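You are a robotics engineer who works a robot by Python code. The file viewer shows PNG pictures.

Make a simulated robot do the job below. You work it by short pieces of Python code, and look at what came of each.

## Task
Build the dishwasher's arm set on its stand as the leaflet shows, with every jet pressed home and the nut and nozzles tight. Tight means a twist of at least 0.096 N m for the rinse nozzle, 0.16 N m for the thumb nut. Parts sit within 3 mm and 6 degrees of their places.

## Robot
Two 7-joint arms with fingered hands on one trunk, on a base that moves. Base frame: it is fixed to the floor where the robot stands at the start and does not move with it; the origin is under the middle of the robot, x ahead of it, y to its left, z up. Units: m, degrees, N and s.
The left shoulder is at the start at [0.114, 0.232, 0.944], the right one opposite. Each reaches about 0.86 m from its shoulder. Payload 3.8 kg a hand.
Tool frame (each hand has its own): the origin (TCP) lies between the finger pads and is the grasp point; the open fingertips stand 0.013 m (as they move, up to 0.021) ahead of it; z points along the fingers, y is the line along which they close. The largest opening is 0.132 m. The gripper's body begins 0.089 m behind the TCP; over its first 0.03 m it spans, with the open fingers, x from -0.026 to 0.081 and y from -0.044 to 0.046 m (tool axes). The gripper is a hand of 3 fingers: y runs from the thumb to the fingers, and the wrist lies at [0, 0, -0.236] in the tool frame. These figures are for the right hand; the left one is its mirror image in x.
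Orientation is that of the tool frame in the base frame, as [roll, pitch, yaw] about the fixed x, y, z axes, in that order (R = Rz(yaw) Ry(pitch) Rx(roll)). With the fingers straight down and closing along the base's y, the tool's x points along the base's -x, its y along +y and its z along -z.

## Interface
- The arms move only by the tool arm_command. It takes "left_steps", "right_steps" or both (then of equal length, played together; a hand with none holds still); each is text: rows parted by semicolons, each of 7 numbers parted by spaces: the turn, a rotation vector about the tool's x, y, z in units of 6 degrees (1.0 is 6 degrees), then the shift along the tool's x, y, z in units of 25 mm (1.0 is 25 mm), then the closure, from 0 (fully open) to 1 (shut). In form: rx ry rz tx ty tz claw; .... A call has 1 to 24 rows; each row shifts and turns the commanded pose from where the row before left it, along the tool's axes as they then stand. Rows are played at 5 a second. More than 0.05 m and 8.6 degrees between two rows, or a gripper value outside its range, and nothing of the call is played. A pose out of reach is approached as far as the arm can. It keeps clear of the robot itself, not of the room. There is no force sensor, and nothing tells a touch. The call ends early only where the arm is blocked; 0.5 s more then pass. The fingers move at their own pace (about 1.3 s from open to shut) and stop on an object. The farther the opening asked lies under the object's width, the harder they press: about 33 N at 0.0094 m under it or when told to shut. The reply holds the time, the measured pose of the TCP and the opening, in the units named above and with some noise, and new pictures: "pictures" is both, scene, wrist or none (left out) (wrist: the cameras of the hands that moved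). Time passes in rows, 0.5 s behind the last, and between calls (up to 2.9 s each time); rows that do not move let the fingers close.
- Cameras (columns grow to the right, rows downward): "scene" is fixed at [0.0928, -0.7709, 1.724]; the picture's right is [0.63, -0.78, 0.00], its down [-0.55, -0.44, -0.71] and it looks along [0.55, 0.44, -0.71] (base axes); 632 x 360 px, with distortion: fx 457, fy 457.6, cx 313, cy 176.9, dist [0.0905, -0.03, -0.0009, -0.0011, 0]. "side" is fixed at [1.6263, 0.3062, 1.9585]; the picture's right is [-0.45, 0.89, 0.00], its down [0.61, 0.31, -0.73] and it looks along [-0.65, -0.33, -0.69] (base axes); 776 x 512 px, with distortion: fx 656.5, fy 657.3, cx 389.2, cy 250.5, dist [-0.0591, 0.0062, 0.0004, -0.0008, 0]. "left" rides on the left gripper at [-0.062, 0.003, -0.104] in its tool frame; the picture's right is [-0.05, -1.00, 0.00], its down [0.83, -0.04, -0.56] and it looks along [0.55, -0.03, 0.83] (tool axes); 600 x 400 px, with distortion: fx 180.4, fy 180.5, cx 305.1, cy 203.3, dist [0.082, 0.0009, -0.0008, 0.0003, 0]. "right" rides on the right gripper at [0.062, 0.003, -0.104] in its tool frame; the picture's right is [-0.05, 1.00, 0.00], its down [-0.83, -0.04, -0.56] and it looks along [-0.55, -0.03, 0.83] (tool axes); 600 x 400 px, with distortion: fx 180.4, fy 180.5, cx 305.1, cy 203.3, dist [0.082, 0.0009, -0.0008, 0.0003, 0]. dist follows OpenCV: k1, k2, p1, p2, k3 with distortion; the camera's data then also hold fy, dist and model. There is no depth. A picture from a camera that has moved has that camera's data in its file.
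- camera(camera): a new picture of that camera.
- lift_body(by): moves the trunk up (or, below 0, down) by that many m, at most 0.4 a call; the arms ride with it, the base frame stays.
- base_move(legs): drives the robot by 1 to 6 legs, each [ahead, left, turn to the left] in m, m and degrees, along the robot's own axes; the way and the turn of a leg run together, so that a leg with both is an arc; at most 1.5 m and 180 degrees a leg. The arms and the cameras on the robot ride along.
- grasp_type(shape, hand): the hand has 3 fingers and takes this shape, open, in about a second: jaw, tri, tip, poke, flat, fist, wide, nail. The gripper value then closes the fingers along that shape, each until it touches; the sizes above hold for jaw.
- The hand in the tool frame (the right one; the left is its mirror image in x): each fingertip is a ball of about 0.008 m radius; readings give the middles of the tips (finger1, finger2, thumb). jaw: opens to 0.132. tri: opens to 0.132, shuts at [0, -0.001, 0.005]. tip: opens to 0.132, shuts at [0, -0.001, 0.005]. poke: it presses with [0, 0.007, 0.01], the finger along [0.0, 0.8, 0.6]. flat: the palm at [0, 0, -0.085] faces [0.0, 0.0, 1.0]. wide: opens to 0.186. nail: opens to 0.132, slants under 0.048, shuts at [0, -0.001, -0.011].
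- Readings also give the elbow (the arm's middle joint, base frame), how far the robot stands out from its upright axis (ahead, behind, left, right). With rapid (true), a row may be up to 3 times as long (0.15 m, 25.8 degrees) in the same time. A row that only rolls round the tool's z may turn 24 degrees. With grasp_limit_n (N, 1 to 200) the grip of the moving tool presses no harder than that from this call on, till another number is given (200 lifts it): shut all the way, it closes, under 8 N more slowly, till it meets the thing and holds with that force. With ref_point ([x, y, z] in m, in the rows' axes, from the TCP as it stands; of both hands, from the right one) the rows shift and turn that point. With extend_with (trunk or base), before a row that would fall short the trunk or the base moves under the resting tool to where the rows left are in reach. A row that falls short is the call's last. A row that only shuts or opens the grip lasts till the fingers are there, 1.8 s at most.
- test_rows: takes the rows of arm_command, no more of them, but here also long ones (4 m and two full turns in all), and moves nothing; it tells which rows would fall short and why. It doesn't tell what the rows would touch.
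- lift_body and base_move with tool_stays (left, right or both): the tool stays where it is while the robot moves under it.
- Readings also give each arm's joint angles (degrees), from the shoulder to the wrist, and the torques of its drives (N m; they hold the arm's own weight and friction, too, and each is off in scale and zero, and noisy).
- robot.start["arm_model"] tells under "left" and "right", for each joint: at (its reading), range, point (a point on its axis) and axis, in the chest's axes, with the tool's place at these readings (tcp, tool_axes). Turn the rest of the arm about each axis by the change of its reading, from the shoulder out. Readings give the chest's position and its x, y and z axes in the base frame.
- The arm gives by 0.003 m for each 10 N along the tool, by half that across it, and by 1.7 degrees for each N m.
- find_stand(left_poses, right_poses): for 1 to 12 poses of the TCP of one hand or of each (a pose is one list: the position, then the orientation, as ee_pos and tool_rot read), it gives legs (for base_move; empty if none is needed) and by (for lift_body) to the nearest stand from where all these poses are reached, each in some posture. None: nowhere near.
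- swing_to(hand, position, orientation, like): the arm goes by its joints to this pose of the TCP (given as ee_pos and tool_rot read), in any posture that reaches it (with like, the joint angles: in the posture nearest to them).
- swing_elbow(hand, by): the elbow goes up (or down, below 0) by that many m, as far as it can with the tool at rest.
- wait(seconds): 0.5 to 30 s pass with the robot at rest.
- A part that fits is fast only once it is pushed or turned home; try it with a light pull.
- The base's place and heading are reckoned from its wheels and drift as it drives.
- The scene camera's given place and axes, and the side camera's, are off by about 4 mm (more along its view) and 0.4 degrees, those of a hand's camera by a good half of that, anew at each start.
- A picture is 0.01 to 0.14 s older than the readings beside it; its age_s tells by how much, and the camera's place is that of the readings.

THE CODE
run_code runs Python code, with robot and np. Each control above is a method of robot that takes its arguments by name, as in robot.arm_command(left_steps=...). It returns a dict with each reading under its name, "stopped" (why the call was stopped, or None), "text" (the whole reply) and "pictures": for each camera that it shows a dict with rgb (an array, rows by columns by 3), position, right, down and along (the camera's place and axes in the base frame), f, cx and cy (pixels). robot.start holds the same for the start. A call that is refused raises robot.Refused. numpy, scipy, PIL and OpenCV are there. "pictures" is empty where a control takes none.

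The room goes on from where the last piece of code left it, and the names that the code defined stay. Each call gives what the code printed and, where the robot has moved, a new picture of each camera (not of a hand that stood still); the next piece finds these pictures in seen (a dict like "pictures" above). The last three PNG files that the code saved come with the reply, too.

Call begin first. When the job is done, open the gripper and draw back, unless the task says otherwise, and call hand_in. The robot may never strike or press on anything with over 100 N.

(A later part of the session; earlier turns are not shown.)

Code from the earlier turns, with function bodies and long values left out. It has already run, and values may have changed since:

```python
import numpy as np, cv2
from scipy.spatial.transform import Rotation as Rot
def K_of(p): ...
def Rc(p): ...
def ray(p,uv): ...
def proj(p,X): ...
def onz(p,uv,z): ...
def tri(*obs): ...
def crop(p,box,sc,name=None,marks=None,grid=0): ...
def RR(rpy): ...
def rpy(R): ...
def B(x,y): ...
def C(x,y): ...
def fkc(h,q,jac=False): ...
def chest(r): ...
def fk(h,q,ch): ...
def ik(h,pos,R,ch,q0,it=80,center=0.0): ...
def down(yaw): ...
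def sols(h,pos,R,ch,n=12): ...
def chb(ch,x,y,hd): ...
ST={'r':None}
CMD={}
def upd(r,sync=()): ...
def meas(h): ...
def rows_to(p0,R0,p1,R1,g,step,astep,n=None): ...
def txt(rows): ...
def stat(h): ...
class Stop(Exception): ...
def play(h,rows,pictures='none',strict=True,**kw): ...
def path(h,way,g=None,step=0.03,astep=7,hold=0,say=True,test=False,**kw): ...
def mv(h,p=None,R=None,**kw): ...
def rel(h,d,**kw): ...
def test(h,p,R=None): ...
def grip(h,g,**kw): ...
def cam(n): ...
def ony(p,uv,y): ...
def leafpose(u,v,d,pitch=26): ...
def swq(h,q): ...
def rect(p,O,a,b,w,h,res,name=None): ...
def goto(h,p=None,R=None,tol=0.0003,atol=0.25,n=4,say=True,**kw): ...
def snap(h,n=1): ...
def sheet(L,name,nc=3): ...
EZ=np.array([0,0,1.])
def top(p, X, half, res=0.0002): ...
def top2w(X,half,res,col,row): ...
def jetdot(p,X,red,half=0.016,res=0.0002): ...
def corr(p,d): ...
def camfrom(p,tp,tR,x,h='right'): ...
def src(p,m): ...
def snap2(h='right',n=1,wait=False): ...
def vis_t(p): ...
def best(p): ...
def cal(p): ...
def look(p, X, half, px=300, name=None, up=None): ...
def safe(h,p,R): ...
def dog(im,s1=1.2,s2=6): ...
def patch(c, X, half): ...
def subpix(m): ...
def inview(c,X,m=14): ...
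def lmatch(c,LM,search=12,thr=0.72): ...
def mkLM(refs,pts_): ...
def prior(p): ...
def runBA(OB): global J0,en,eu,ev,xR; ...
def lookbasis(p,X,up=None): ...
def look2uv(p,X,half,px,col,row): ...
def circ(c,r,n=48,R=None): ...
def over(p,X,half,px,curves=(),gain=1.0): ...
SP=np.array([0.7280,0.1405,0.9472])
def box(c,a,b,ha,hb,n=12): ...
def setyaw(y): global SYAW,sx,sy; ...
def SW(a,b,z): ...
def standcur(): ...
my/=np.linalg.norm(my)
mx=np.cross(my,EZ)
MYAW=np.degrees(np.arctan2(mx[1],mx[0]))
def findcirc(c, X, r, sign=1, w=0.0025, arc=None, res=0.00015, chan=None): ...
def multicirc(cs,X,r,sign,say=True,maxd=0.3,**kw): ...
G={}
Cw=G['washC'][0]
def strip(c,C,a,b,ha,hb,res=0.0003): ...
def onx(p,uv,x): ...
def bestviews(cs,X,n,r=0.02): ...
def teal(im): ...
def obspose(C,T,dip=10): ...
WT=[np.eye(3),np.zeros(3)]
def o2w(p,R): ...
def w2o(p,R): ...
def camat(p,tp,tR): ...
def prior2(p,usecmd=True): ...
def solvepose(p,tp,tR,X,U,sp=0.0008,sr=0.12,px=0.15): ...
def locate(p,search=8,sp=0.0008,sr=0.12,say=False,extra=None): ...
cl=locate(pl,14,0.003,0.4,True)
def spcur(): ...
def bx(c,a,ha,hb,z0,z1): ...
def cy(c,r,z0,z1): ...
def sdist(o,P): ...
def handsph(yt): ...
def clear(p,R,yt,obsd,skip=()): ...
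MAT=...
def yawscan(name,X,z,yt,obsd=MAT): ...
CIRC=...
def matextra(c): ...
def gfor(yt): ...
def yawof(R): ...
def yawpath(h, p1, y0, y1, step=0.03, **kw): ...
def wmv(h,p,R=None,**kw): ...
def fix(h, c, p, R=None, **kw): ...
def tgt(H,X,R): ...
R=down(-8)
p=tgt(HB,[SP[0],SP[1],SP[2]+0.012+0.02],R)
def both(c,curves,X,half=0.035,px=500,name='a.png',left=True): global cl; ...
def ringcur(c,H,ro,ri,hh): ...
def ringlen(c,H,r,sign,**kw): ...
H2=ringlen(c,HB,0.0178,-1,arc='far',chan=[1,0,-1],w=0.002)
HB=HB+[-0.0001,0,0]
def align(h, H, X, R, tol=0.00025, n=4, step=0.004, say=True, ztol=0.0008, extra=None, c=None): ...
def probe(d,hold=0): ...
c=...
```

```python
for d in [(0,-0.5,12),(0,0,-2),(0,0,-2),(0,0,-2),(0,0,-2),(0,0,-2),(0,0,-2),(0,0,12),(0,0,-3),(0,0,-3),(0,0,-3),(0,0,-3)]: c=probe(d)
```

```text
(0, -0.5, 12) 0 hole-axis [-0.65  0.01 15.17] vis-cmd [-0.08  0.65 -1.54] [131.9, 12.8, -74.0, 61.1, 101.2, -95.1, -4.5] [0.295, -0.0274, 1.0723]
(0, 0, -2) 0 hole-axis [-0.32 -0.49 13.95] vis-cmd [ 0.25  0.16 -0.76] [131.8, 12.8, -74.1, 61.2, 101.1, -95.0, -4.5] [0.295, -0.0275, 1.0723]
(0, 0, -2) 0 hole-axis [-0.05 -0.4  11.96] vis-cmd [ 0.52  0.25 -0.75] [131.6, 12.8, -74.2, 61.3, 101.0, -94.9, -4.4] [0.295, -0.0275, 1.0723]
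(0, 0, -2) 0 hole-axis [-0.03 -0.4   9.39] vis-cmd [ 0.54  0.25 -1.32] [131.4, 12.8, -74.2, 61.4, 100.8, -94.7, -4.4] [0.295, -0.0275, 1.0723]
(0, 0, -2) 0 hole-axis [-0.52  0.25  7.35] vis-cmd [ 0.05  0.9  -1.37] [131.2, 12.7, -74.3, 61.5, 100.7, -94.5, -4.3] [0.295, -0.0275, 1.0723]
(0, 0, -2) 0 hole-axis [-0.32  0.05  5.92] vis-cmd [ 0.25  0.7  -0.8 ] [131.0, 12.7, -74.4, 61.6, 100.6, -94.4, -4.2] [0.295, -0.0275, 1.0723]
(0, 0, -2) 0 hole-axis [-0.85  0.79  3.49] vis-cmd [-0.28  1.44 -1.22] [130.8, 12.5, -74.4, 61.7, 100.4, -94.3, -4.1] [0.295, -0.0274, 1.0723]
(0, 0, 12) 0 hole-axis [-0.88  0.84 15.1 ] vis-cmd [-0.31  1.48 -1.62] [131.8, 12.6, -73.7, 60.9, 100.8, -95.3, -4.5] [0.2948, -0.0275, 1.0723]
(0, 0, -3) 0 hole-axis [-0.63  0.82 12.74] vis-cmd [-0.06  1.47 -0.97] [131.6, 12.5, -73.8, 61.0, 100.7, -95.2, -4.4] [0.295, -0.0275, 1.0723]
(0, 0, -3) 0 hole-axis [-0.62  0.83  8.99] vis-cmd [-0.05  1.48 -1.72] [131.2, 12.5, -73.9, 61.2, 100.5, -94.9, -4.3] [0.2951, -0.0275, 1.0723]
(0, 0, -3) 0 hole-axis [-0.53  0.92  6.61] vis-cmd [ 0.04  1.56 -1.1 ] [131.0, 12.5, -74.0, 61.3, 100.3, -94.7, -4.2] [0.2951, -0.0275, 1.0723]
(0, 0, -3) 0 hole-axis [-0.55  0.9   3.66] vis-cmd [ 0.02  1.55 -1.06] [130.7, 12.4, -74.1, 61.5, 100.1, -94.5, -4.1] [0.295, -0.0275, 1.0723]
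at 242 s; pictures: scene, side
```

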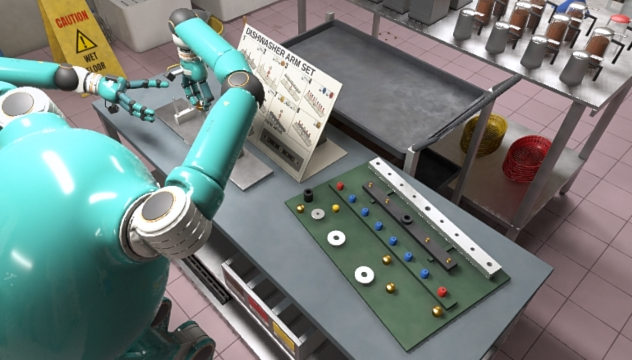

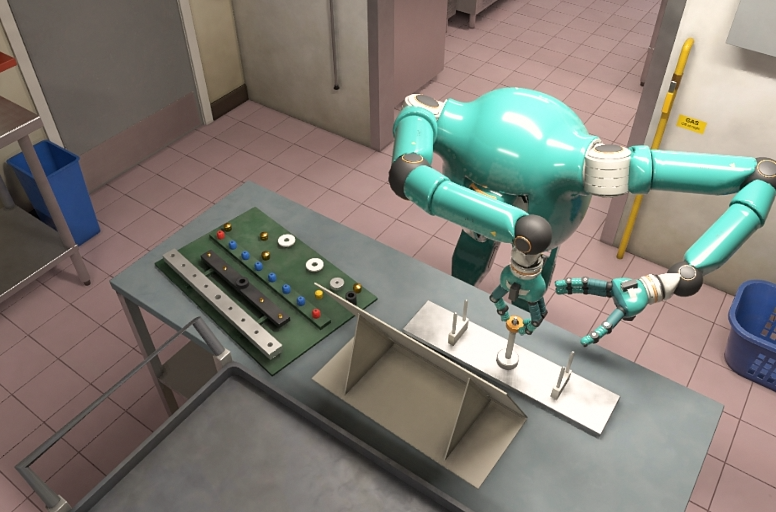

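```python
def center(h,H,X,tol=0.00035,n=14,gain=0.55,c=None,extra=None,say=True,ztol=0.001):
    hist=[]
    for i in range(n+1):
        if c is None or i>0: c=locate(snap2(h),extra=extra)
        e=np.array(X)-(c['wp']+c['wR']@H); hist.append(round(float(np.linalg.norm(e[:2]))*1000,2))
        if (np.linalg.norm(e[:2])<tol and abs(e[2])<ztol) or i==n: break
        m=np.linalg.norm(e); d=e*(1 if m>0.004 else (0.8 if m>0.0016 else gain))
        fix(h,c,c['wp']+d,step=0.005,say=False)
    if say: print('center',hist,'err',(e*1000).round(2),'n',c['n'],'res %.2f'%c['res'])
    return c
def descend(h,H,X,zend,c,dz=0.002,maxlag=0.003,gain=0.0,extra=None,say=True):
    # lower in steps; stop if the hand lags behind its aim (contact)
    z0=(c['wp']+c['wR']@H)[2]; zc=z0
    while zc>zend+1e-5:
        d=min(dz,zc-zend); zc-=d; e=np.array(X[:2])-(c['wp']+c['wR']@H)[:2]
        rel(h,WT[0].T@np.r_[gain*e,-d],say=False,step=0.004); c=locate(snap2(h),extra=extra); P=c['wp']+c['wR']@H
        if say: print('  z %.4f lag %.1f lat'%(P[2],(P[2]-zc)*1000),((P[:2]-X[:2])*1000).round(2),'tq',c['tq'][:4],'open',ST['r'][h+'_opening'])
        if P[2]-zc>maxlag: print('  lagging'); return c,False
    return c,True
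c=center('right',HB,[SP[0],SP[1],0.9185+0.012+0.002])
c,ok=descend('right',HB,SP,0.9185+0.012-0.008,c)
both(c,spcur()+ringcur(c,HB,0.018,0.0075,0.012),[SP[0],SP[1],0.925],0.03)
```

```text
center [1.07, 0.19] err [ 0.1  -0.16 -0.3 ] n 92 res 0.07
  z 0.9315 lag 0.6 lat [0.04 0.1 ] tq [18.38, 5.21, 6.17, -0.63] open 0.0273
  z 0.9291 lag 0.3 lat [0.13 0.08] tq [18.46, 4.98, 6.2, -0.69] open 0.0275
  z 0.9271 lag 0.3 lat [-0.41  0.71] tq [18.32, 5.77, 6.2, -0.76] open 0.0275
  z 0.9252 lag 0.4 lat [-0.25  0.51] tq [18.37, 5.02, 6.21, -0.71] open 0.0275
  z 0.9234 lag 0.6 lat [0.03 0.23] tq [18.33, 6.0, 6.01, -1.06] open 0.0273
  z 0.9234 lag 0.9 lat [0.03 0.24] tq [18.54, 6.05, 5.99, -1.37] open 0.0273
loc left n 134 res 0.11 dev mm [-1.6  1.9  0.5] deg [-0.19 -0.37  0.06] tcp [0.6549 0.2446 0.943 ]
at 245 s; pictures: scene, right, side, a.png
```

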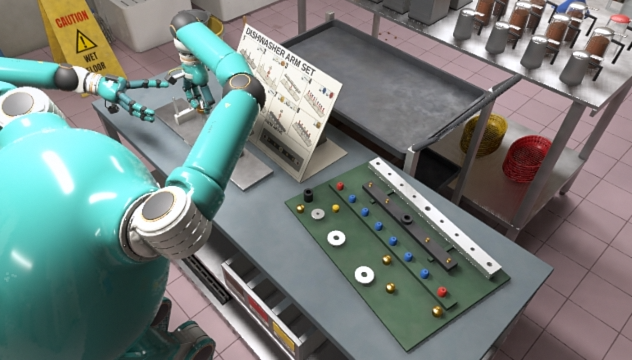

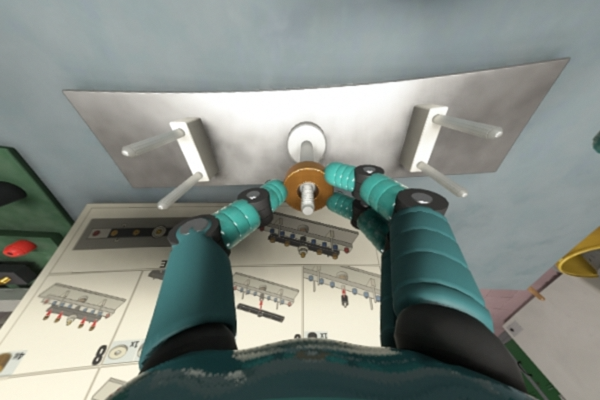

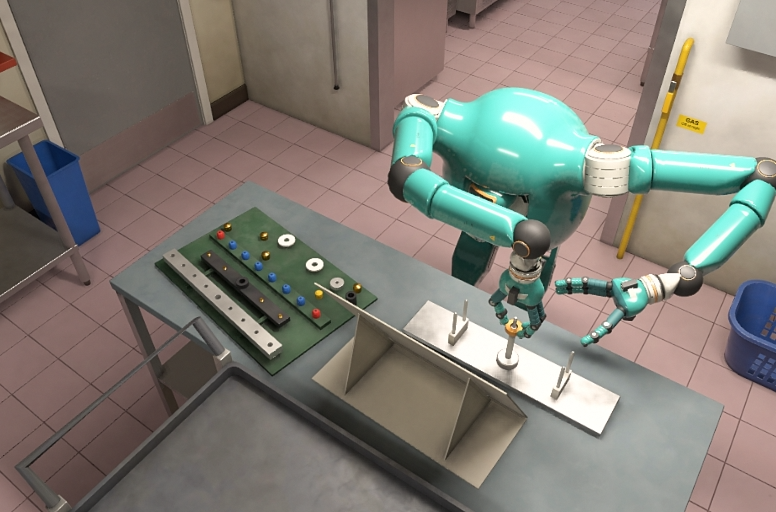

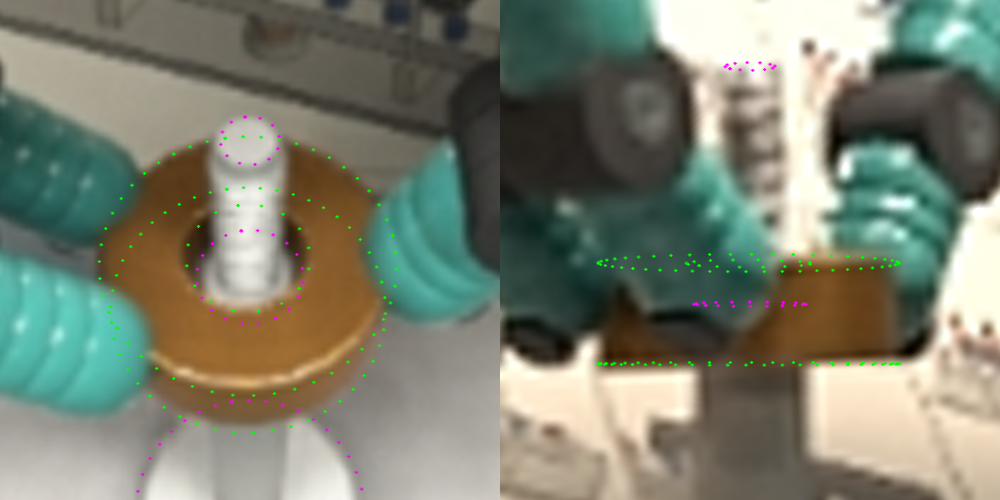

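```python
c,ok=descend('right',HB,SP,0.871,c,dz=0.006,gain=0.4)
both(c,spcur()+ringcur(c,HB,0.018,0.0075,0.012),[SP[0],SP[1],0.90],0.09,600)
```

```text
z 0.9167 lag -0.6 lat [-0.19  0.2 ] tq [18.32, 5.26, 6.01, -0.86] open 0.0273
  z 0.9111 lag -0.2 lat [-0.11  0.19] tq [18.11, 5.63, 5.82, -1.59] open 0.0273
  z 0.9050 lag -0.4 lat [-0.17 -0.1 ] tq [18.46, 5.6, 6.06, -0.81] open 0.0273
  z 0.8986 lag -0.8 lat [-0.22  0.25] tq [18.83, 5.68, 6.27, -1.08] open 0.0273
  z 0.8930 lag -0.4 lat [-0.26  0.3 ] tq [18.24, 5.45, 6.27, -0.51] open 0.0273
  z 0.8860 lag -1.4 lat [-0.28  0.08] tq [18.78, 4.72, 6.37, -0.59] open 0.0273
  z 0.8797 lag -1.7 lat [-0.43 -0.01] tq [18.74, 5.23, 6.45, -0.35] open 0.0273
  z 0.8745 lag -0.9 lat [-0.26  0.03] tq [18.6, 4.54, 6.36, -0.47] open 0.0273
  z 0.8703 lag -0.7 lat [-0.01 -0.31] tq [18.49, 5.9, 6.05, -1.8] open 0.0273
loc left n 91 res 0.11 dev mm [-1.7  1.9  0.5] deg [-0.2  -0.37  0.11] tcp [0.6548 0.2445 0.943 ]
at 252 s; pictures: scene, right, side, a.png
```

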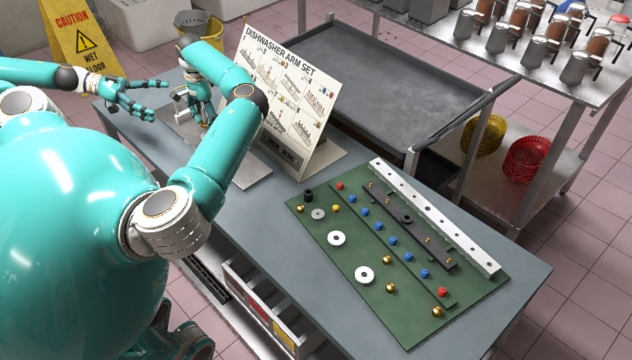

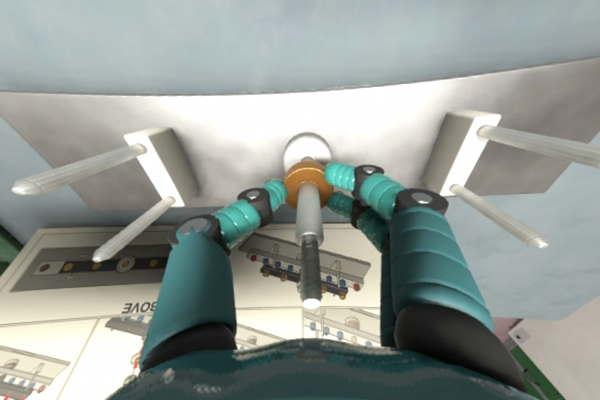

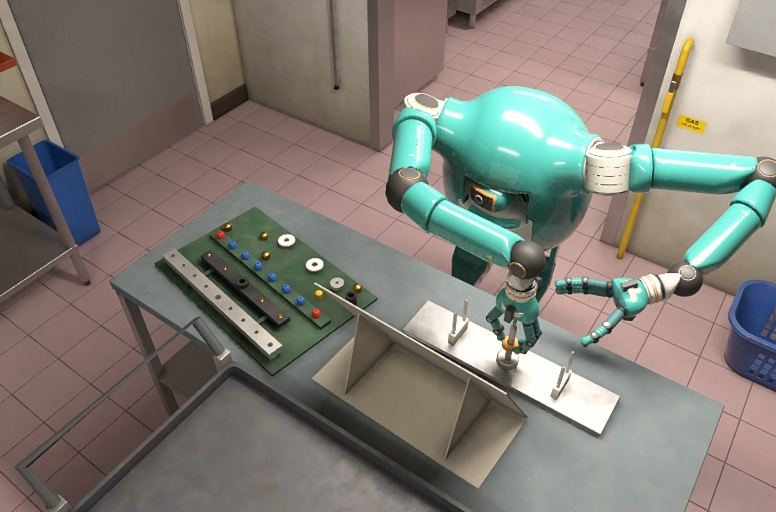

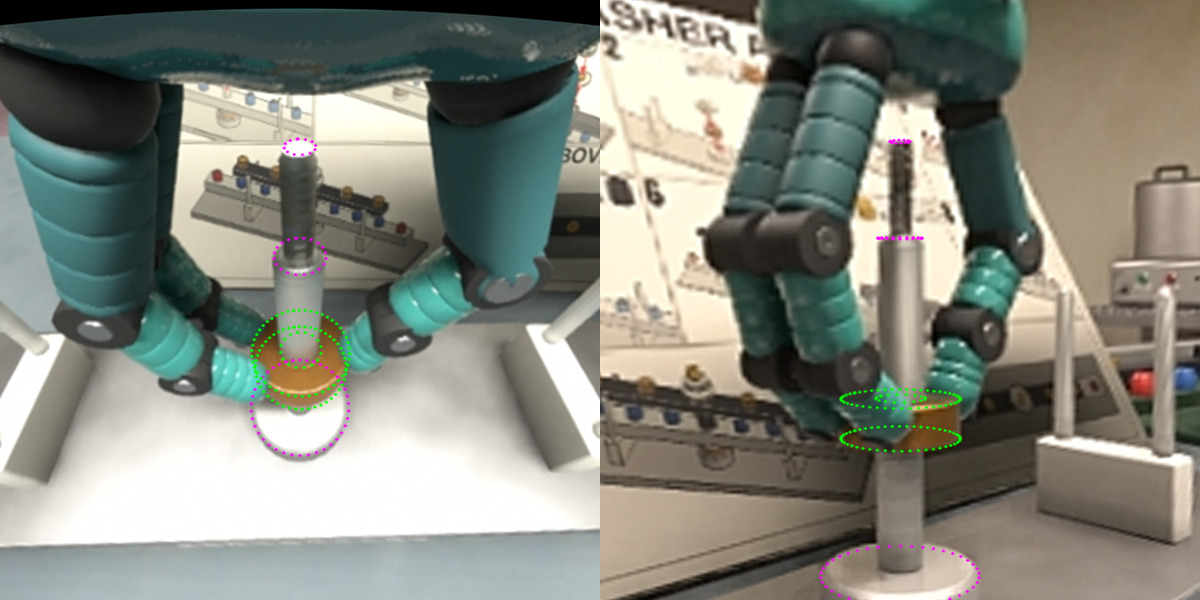

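```python
c,ok=descend('right',HB,SP,0.8635,c,dz=0.004,gain=0.4)
grip('right',gfor(0.036))
rel('right',[0,0,0.115],step=0.02)
c=locate(snap2(),say=True)
both(c,spcur()+[(circ([*SP[:2],0.829],0.018),(0,255,0))],[SP[0],SP[1],0.825],0.04,500)
```

```text
z 0.8675 lag 1.2 lat [0.06 0.12] tq [18.27, 5.9, 5.5, -1.76] open 0.0273
  z 0.8641 lag 0.6 lat [-0.21 -0.66] tq [17.95, 6.23, 5.42, -1.01] open 0.0273
right t=254.9 p=[0.7291 0.14   0.8668] rpy=[179.9  -0.2 172.1] open=0.0566 q=[123.6, 11.6, -77.6, 64.4, 95.5, -88.6, -2.9] err_mm=[ 0.5  1.8 -0.7] errdeg=[0.1 0.4 0.3]
right t=256.5 p=[0.7312 0.1384 0.9831] rpy=[179.8  -0.2 172.2] open=0.0566 q=[135.6, 12.7, -72.2, 57.4, 102.8, -98.6, -6.4] err_mm=[2.6 0.2 0.6] errdeg=[0.2 0.4 0.4]
loc right n 136 res 0.07 dev mm [ 0.3  0.2 -0.1] deg [0.04 0.01 0.08] tcp [0.7301 0.1389 0.9826]
loc left n 184 res 0.12 dev mm [-1.7  2.   0.5] deg [-0.21 -0.38  0.11] tcp [0.6548 0.2446 0.943 ]
at 257 s; pictures: scene, right, side, a.png
```

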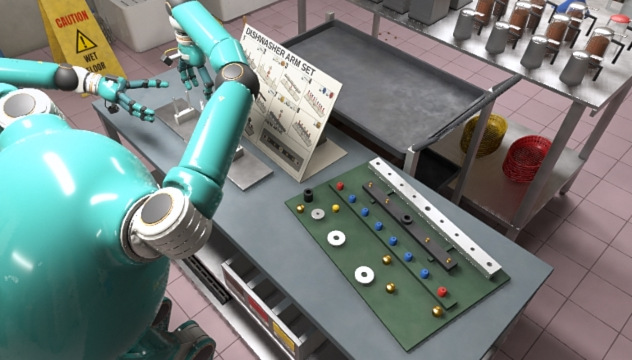

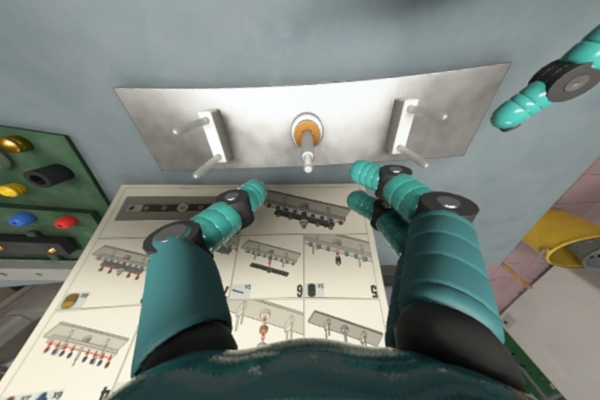

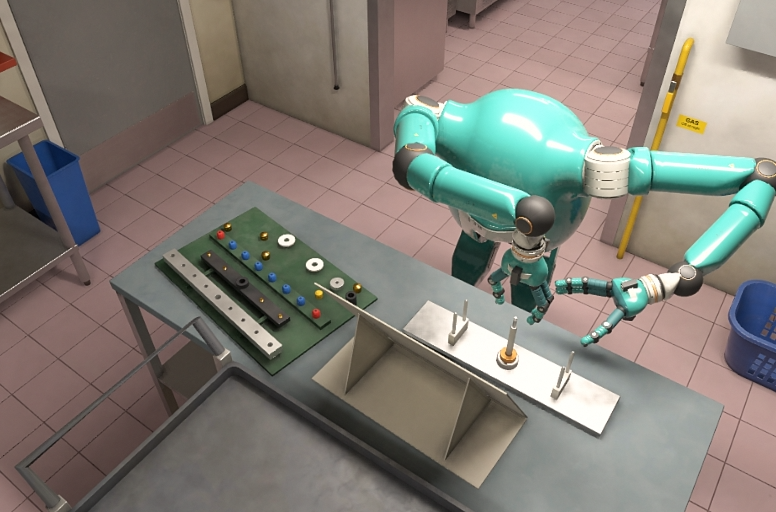

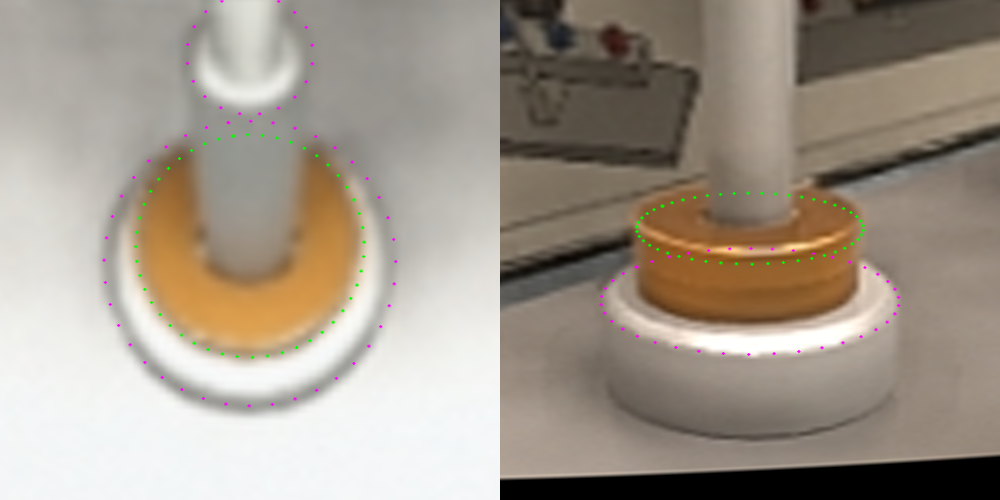

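```python
MAT.pop('bronze')
def to_mat(p,yaw,y0=-8,g=None):
    wmv('right',[0.66,-0.12,0.985],g=g,say=False); yawpath('right',[0.68,-0.36,0.95],y0,(y0+yaw)/2,say=False); yawpath('right',p,(y0+yaw)/2,yaw,say=False)
def to_stand(p,yaw,y0):
    w=o2w(*CMD['right'])[0]; wmv('right',[w[0],w[1],0.90],say=False); yawpath('right',[0.68,-0.36,0.955],y0,(y0+yaw)/2,say=False); yawpath('right',[0.655,-0.12,0.985],(y0+yaw)/2,yaw,say=False)
    wmv('right',[p[0],p[1],max(p[2],0.98)],down(yaw),say=False)
    if p[2]<0.98: wmv('right',p,down(yaw),say=False)
def approach(X,zt,yaw,dy=0.001,tol=0.0006):
    R=down(yaw); pg=np.array([X[0],X[1],zt])-dy*R[:,1]
    wmv('right',pg+[0,0,0.035],R,say=False); c=locate(snap2(),extra=matextra)
    fix('right',c,pg+[0,0,0.012],R,step=0.01,say=False); c=locate(snap2(),extra=matextra)
    fix('right',c,pg,step=0.004,say=False)
    return center('right',np.zeros(3),pg,tol=tol,n=5,extra=matextra,ztol=0.0006)
X=G['w1'][0]
to_mat([X[0],X[1],0.88],-18,g=gfor(0.038))
c=approach(X,0.8138,-18); print(c['tips']); ims=[over(c,X,0.045,400,[circ(X,0.022)])]
grip('right',1.0,grasp_limit_n=10); CIRC.pop('w1')
c=locate(snap2(),say=True,extra=matextra); print(c['tips']); ims+=[over(c,X,0.045,400,[circ(X,0.022)])]
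o=findcirc(c,X,0.0073,1,arc='near'); print(o); HW=c['wR'].T@(o[0]-c['wp']); print('in hand',HW)
rel('right',[0,0,0.025],step=0.005)
c=locate(snap2(),say=True,extra=matextra); print(c['tips']); X=c['wp']+c['wR']@HW; ims+=[over(c,X,0.045,400,[circ(X,0.022),circ(X,0.0073,16)])]
print(findcirc(c,X,0.0073,1,arc='near'),X)
sheet(ims,'a.png')
```

```text
center [1.1, 0.26] err [-0.22 -0.13 -0.25] n 5 res 0.04
[[ 0.0123  0.0377  0.0048]
 [-0.0119  0.039   0.0055]
 [ 0.0004 -0.0403  0.0042]]
right t=267.3 p=[ 0.6669 -0.3908  0.8139] rpy=[179.9   0.2 161.9] open=0.0362 q=[86.8, 101.8, -69.2, 122.7, 94.3, -73.4, -28.2] err_mm=[ 0.   0.1 -0.8] errdeg=[0.1 0.3 0.3]
loc right n 4 res 0.05 dev mm [ 1.1  0.1 -0.2] deg [0.02 0.08 0.06] tcp [ 0.6676 -0.3901  0.8141]
[[ 0.0116  0.0253  0.0042]
 [-0.0122  0.027   0.0046]
 [-0.0003 -0.0273  0.0042]]
(array([ 0.6685, -0.3887,  0.8113]), np.float64(0.0073170866286910476), np.float64(4.231569040102261e-05), np.float64(1.0))
in hand [-0.0004  0.0016  0.0028]
right t=268.7 p=[ 0.6678 -0.3898  0.8384] rpy=[179.9   0.3 161.9] open=0.0351 q=[88.7, 103.2, -67.0, 122.8, 97.2, -76.5, -29.1] err_mm=[ 0.9  1.1 -1.3] errdeg=[0.1 0.2 0.3]
loc right n 4 res 0.05 dev mm [ 0.9 -0.2 -0.1] deg [0.   0.08 0.08] tcp [ 0.6677 -0.3902  0.8388]
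[[ 0.0116  0.0253  0.0042]
 [-0.0122  0.027   0.0046]
 [-0.0003 -0.0273  0.0042]]
(array([ 0.6689, -0.3885,  0.8361]), np.float64(0.007185063997157263), np.float64(2.7540413157281767e-05), np.float64(1.0)) [ 0.6686 -0.3887  0.8361]
at 269 s; pictures: scene, right, side, a.png
```

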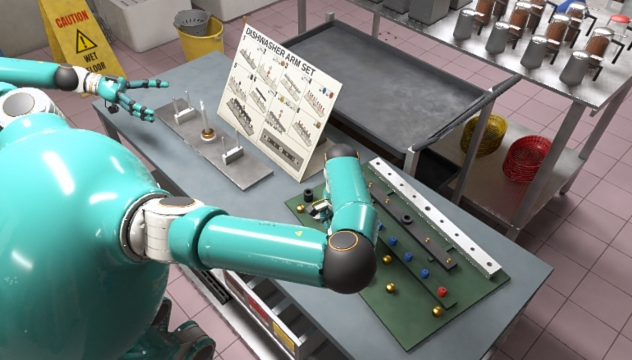

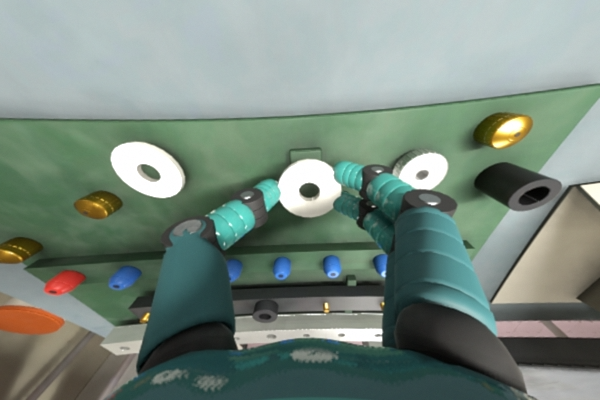

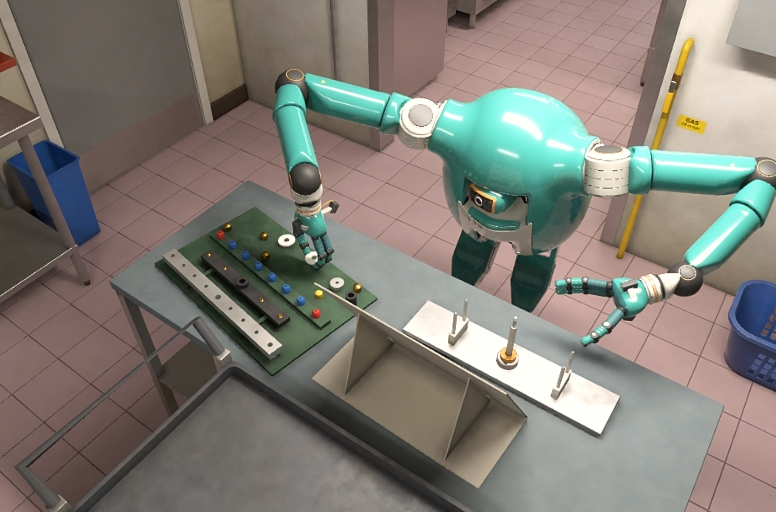

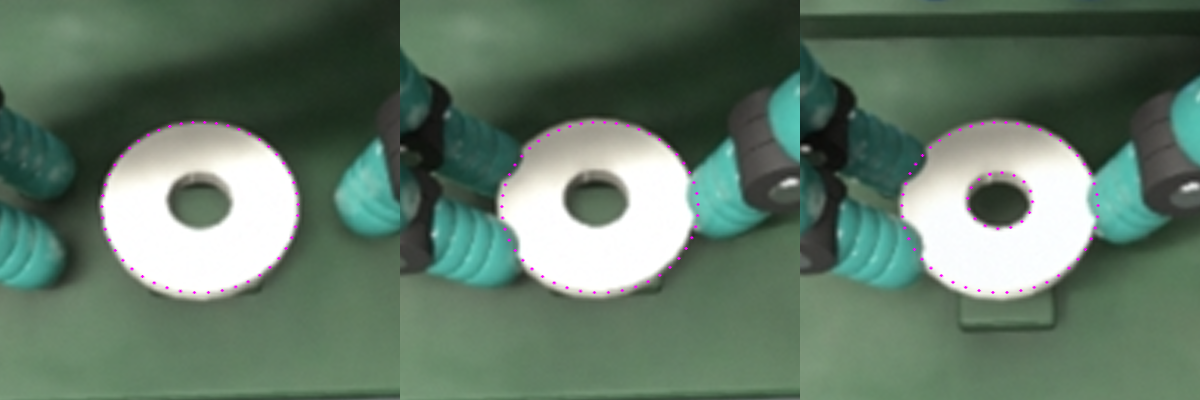

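```python
MAT.pop('w1')
R=down(-8); to_stand(tgt(HW,[SP[0],SP[1],SP[2]+0.025],R),-8,-18)
c=locate(snap2(),say=True); H2=ringlen(c,HW,0.0073,1,arc='near'); H3=ringlen(c,HW,0.022,-1,arc='far',w=0.0015); print(HW,H2,H3)
c=center('right',HW,[SP[0],SP[1],SP[2]+0.012],tol=0.001,c=c)
both(c,spcur()+ringcur(c,HW,0.022,0.0073,0.004),SP+[0,0,0.008])
```

```text
loc right n 121 res 0.07 dev mm [-0.3  0.2 -0.2] deg [-0.   -0.08  0.07] tcp [0.7267 0.1412 0.9734]
circle (array([0.7287, 0.1429, 0.9706]), np.float64(0.007343763280802792), np.float64(1.1212162636945605e-05), np.float64(1.0))
circle (array([0.7282, 0.1428, 0.9706]), np.float64(0.022079077088436767), np.float64(0.00013215731876767972), np.float64(0.7916666666666666))
[-0.0004  0.0016  0.0028] [-0.0017  0.002   0.0028] [-0.0013  0.0018  0.0028]
center [2.35, 1.21, 0.78] err [-0.45  0.64 -0.11] n 114 res 0.07
loc left n 154 res 0.11 dev mm [-1.5  1.9  0.4] deg [-0.17 -0.37  0.11] tcp [0.6551 0.2445 0.9429]
at 277 s; pictures: scene, right, side, a.png
```

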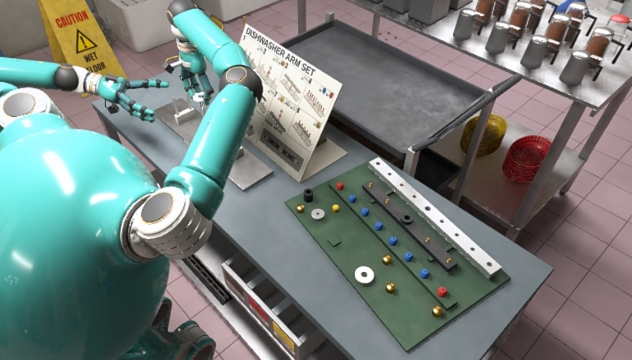

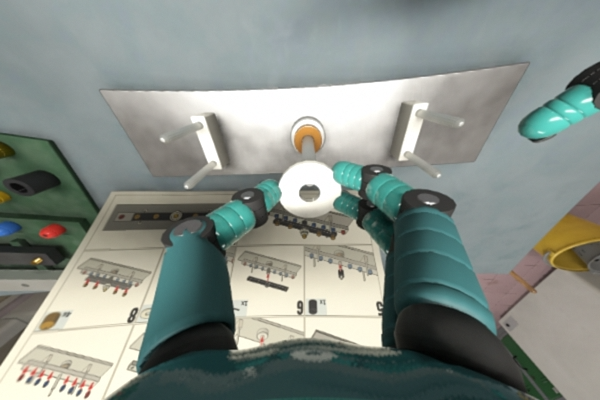

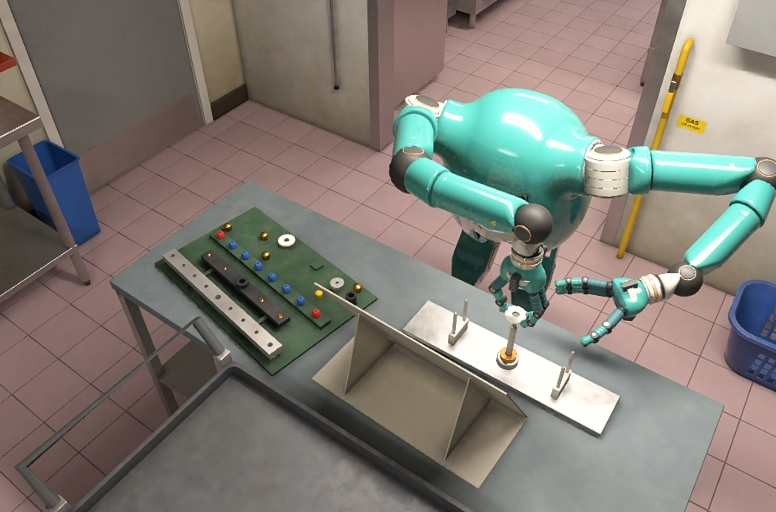

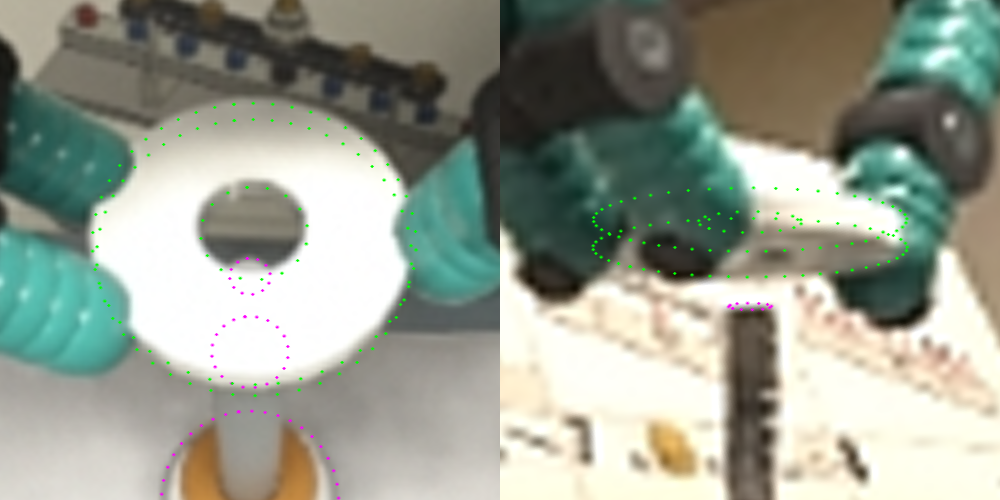

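```python
HW[2]-=0.0002
HW=ringlen(c,HW,0.0073,1,arc='near'); print(HW)
c=center('right',HW,[SP[0],SP[1],SP[2]+0.007],tol=0.0008,c=c)
c=center('right',HW,[SP[0],SP[1],0.9185+0.004+0.002],c=c)
print(ringlen(c,HW,0.022,-1,arc='far',w=0.0015))
both(c,spcur()+ringcur(c,HW,0.022,0.0073,0.004),[SP[0],SP[1],0.925],0.03)
```

```text
circle (array([0.7297, 0.1401, 0.9595]), np.float64(0.007419707993051085), np.float64(2.623581661547218e-05), np.float64(1.0))
[-0.0017  0.002   0.0026]
center [1.79, 0.34] err [-0.31  0.13  0.7 ] n 108 res 0.07
center [0.34, 1.44, 0.27] err [ 0.23  0.15 -0.08] n 84 res 0.06
circle (array([0.7293, 0.1402, 0.9246]), np.float64(0.021965435765778772), np.float64(0.00018147078260262808), np.float64(0.6041666666666666))
[-0.0031  0.002   0.0026]
loc left n 129 res 0.11 dev mm [-1.5  1.9  0.5] deg [-0.16 -0.36  0.12] tcp [0.6551 0.2444 0.943 ]
at 280 s; pictures: scene, right, side, a.png
```

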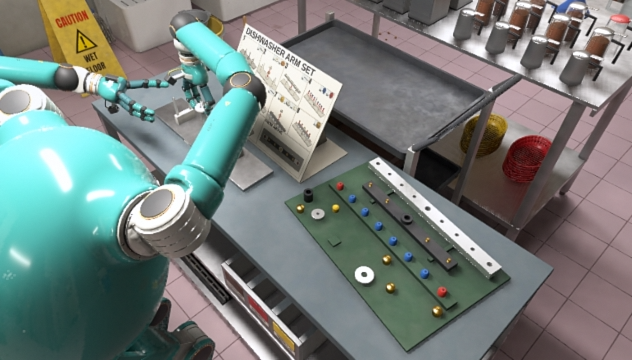

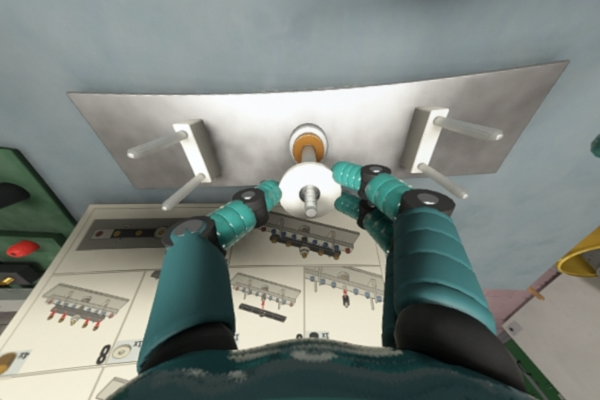

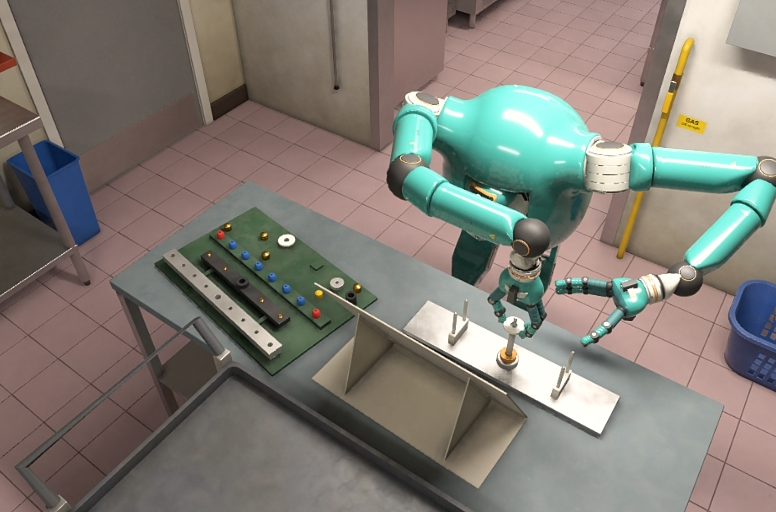

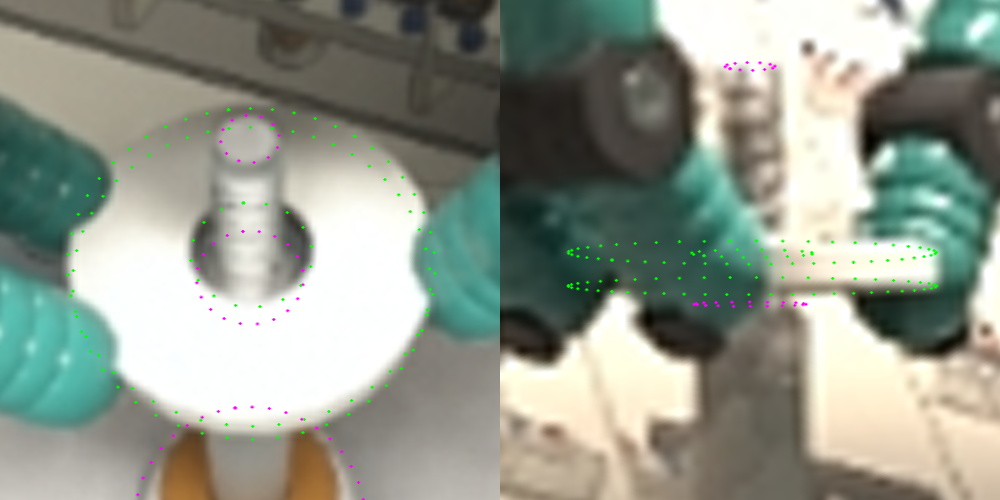

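```python
c,ok=descend('right',HW,SP,0.9185+0.004-0.006,c)
ims=[over(c,[SP[0],SP[1],0.92],0.03,400,spcur()+ringcur(c,HW,0.022,0.0073,0.004))]
sheet(ims,'a.png')
```

```text
z 0.9228 lag 0.2 lat [ 0.05 -0.06] tq [18.02, 4.82, 6.12, -0.6] open 0.034
  z 0.9209 lag 0.3 lat [-0.11 -0.04] tq [17.92, 4.82, 5.97, -0.6] open 0.034
  z 0.9186 lag 0.0 lat [-0.09  0.02] tq [18.06, 4.78, 5.99, -0.67] open 0.034
  z 0.9163 lag -0.2 lat [-0.7   0.74] tq [18.16, 4.69, 6.12, -0.6] open 0.034
  z 0.9163 lag -0.2 lat [-0.79  0.78] tq [18.42, 5.02, 6.27, -0.76] open 0.034
at 283 s; pictures: scene, right, side, a.png
```

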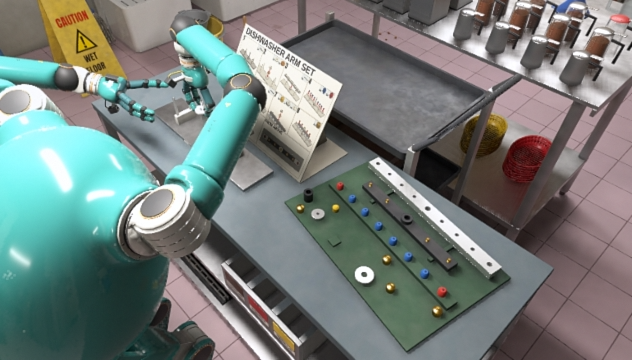

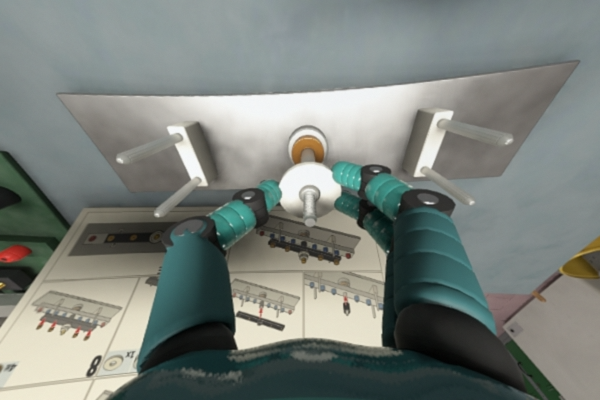

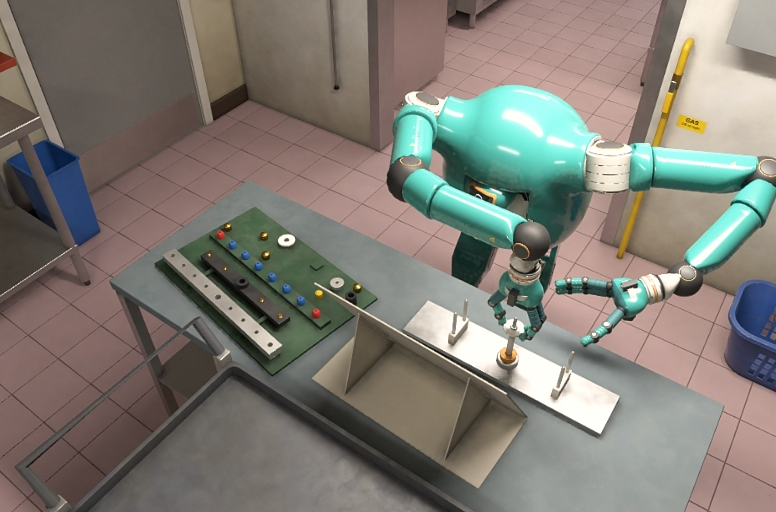

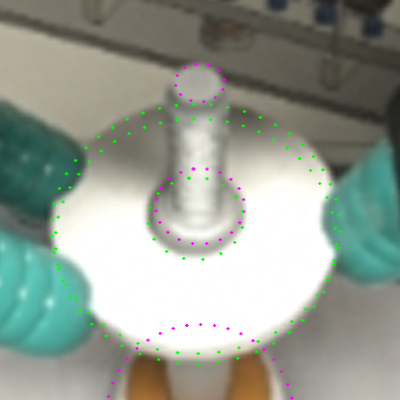

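```python
c,ok=descend('right',HW,SP,0.8645,c,dz=0.006,gain=0.4)
ims=[over(c,[SP[0],SP[1],0.865],0.04,400,ringcur(c,HW,0.022,0.0073,0.004))]
if ok:
    grip('right',gfor(0.04))
    rel('right',[0,0,0.115],step=0.02)
    c=locate(snap2(),say=True); cl=locate(snap2('left'),10,0.003,0.4,True)
    ims+=[over(x,[SP[0],SP[1],0.828],0.04,400,spcur()+[(circ([*SP[:2],0.8345],0.022),(0,255,0))]) for x in(c,cl)]
sheet(ims,'a.png')
```

```text
z 0.9102 lag -0.2 lat [-0.31 -0.07] tq [18.45, 5.26, 6.21, -0.54] open 0.034
  z 0.9044 lag 0.1 lat [-0.24  0.13] tq [18.02, 4.52, 6.06, -0.83] open 0.034
  z 0.8987 lag 0.4 lat [0.31 0.09] tq [18.59, 4.98, 5.97, -1.45] open 0.034
  z 0.8934 lag 1.0 lat [0.22 0.09] tq [18.13, 4.69, 5.96, -0.71] open 0.034
  z 0.8865 lag 0.2 lat [0.15 0.19] tq [18.24, 4.51, 6.14, -0.37] open 0.0341
  z 0.8807 lag 0.3 lat [0.19 0.58] tq [18.16, 4.48, 6.27, -0.74] open 0.0342
  z 0.8740 lag -0.4 lat [0.12 0.51] tq [18.27, 4.6, 6.21, -0.34] open 0.0341
  z 0.8678 lag -0.5 lat [0.26 0.32] tq [18.35, 4.34, 6.18, -0.31] open 0.0341
  z 0.8639 lag -0.6 lat [ 0.02 -0.18] tq [17.67, 5.93, 5.34, -0.87] open 0.0343
right t=291.4 p=[0.7265 0.1383 0.8665] rpy=[179.8  -0.2 172.2] open=0.0652 q=[122.8, 11.7, -77.5, 65.2, 94.9, -88.4, -2.5] err_mm=[-0.4  1.  -2.5] errdeg=[0.2 0.2 0.2]
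right t=293.0 p=[0.7262 0.1374 0.9823] rpy=[179.8  -0.2 172.2] open=0.0652 q=[132.6, 12.8, -71.0, 59.5, 100.9, -98.3, -5.2] err_mm=[-0.7  0.1 -1.7] errdeg=[0.2 0.2 0.2]
loc right n 130 res 0.07 dev mm [ 0.1  0.1 -0.8] deg [ 0.02 -0.05  0.05] tcp [0.7261 0.1375 0.9816]
loc left n 183 res 0.12 dev mm [-1.7  1.9  0.6] deg [-0.19 -0.37  0.11] tcp [0.6549 0.2445 0.943 ]
at 293 s; pictures: scene, right, side, a.png
```

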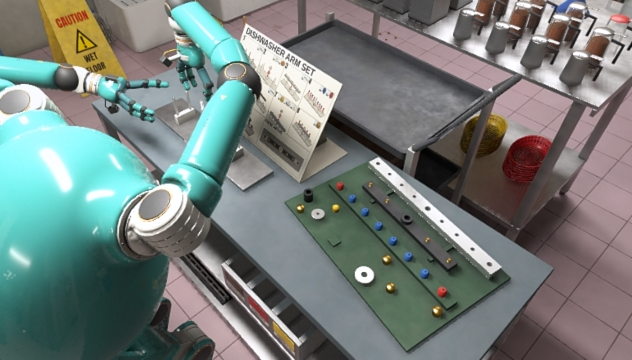

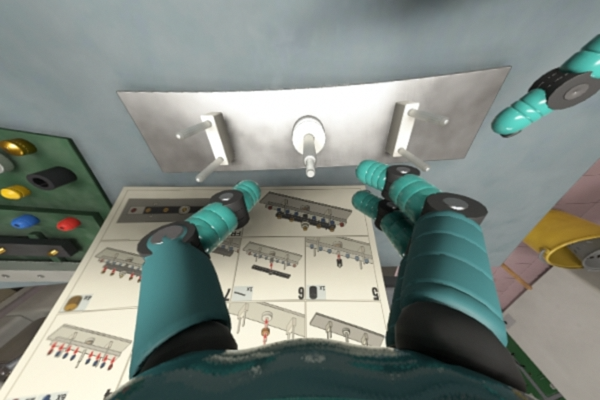

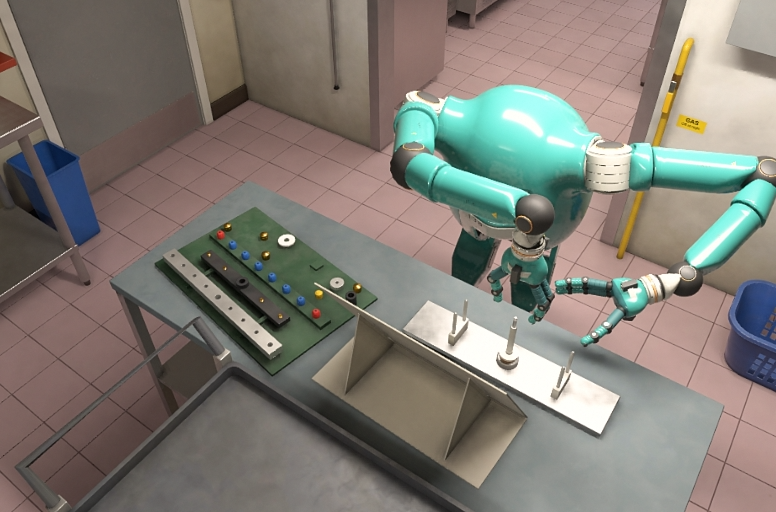

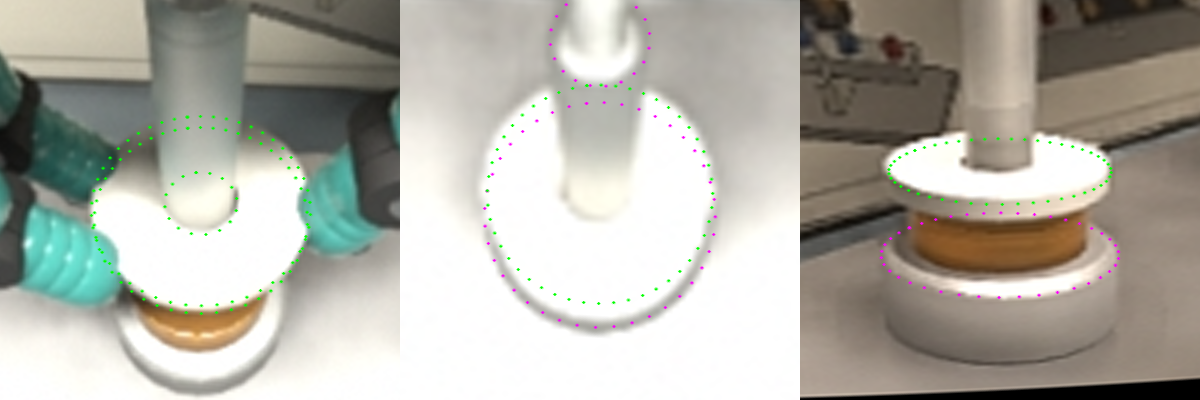

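```python
MAT['hub']=cy(G['rinseC'][0],0.0148,0.8,0.8344)
R=down(-90+MYAW); pg=np.array([Cw[0],Cw[1],0.8275]); print(clear(pg,R,0.033,MAT,('wash',)))
to_mat([0.80,-0.50,0.90],-90+MYAW,g=gfor(0.033))
if safe('right',pg+[0,0,0.04],R) and safe('right',pg,R):
    wmv('right',pg+[0,0,0.04],R); c=locate(snap2(n=2),say=True,extra=matextra)
    sheet([strip(c,Cw,mx,my,0.04,0.235)],'a.png')
```

```text
(np.float64(0.0030592430653554777), 'hub')
right t=301.4 p=[ 0.8812 -0.5228  0.8646] rpy=[-179.7   -0.2   72.5] open=0.0504 q=[104.1, 70.4, -73.9, 42.6, 96.0, -90.5, 13.6] err_mm=[ 2.1  0.6 -2.9] errdeg=[0.3 0.2 0.3]
loc right n 4 res 0.07 dev mm [ 0.4  0.4 -0. ] deg [0.09 0.03 0.17] tcp [ 0.8802 -0.5222  0.8659]
at 301 s; pictures: scene, right, side, a.png
```

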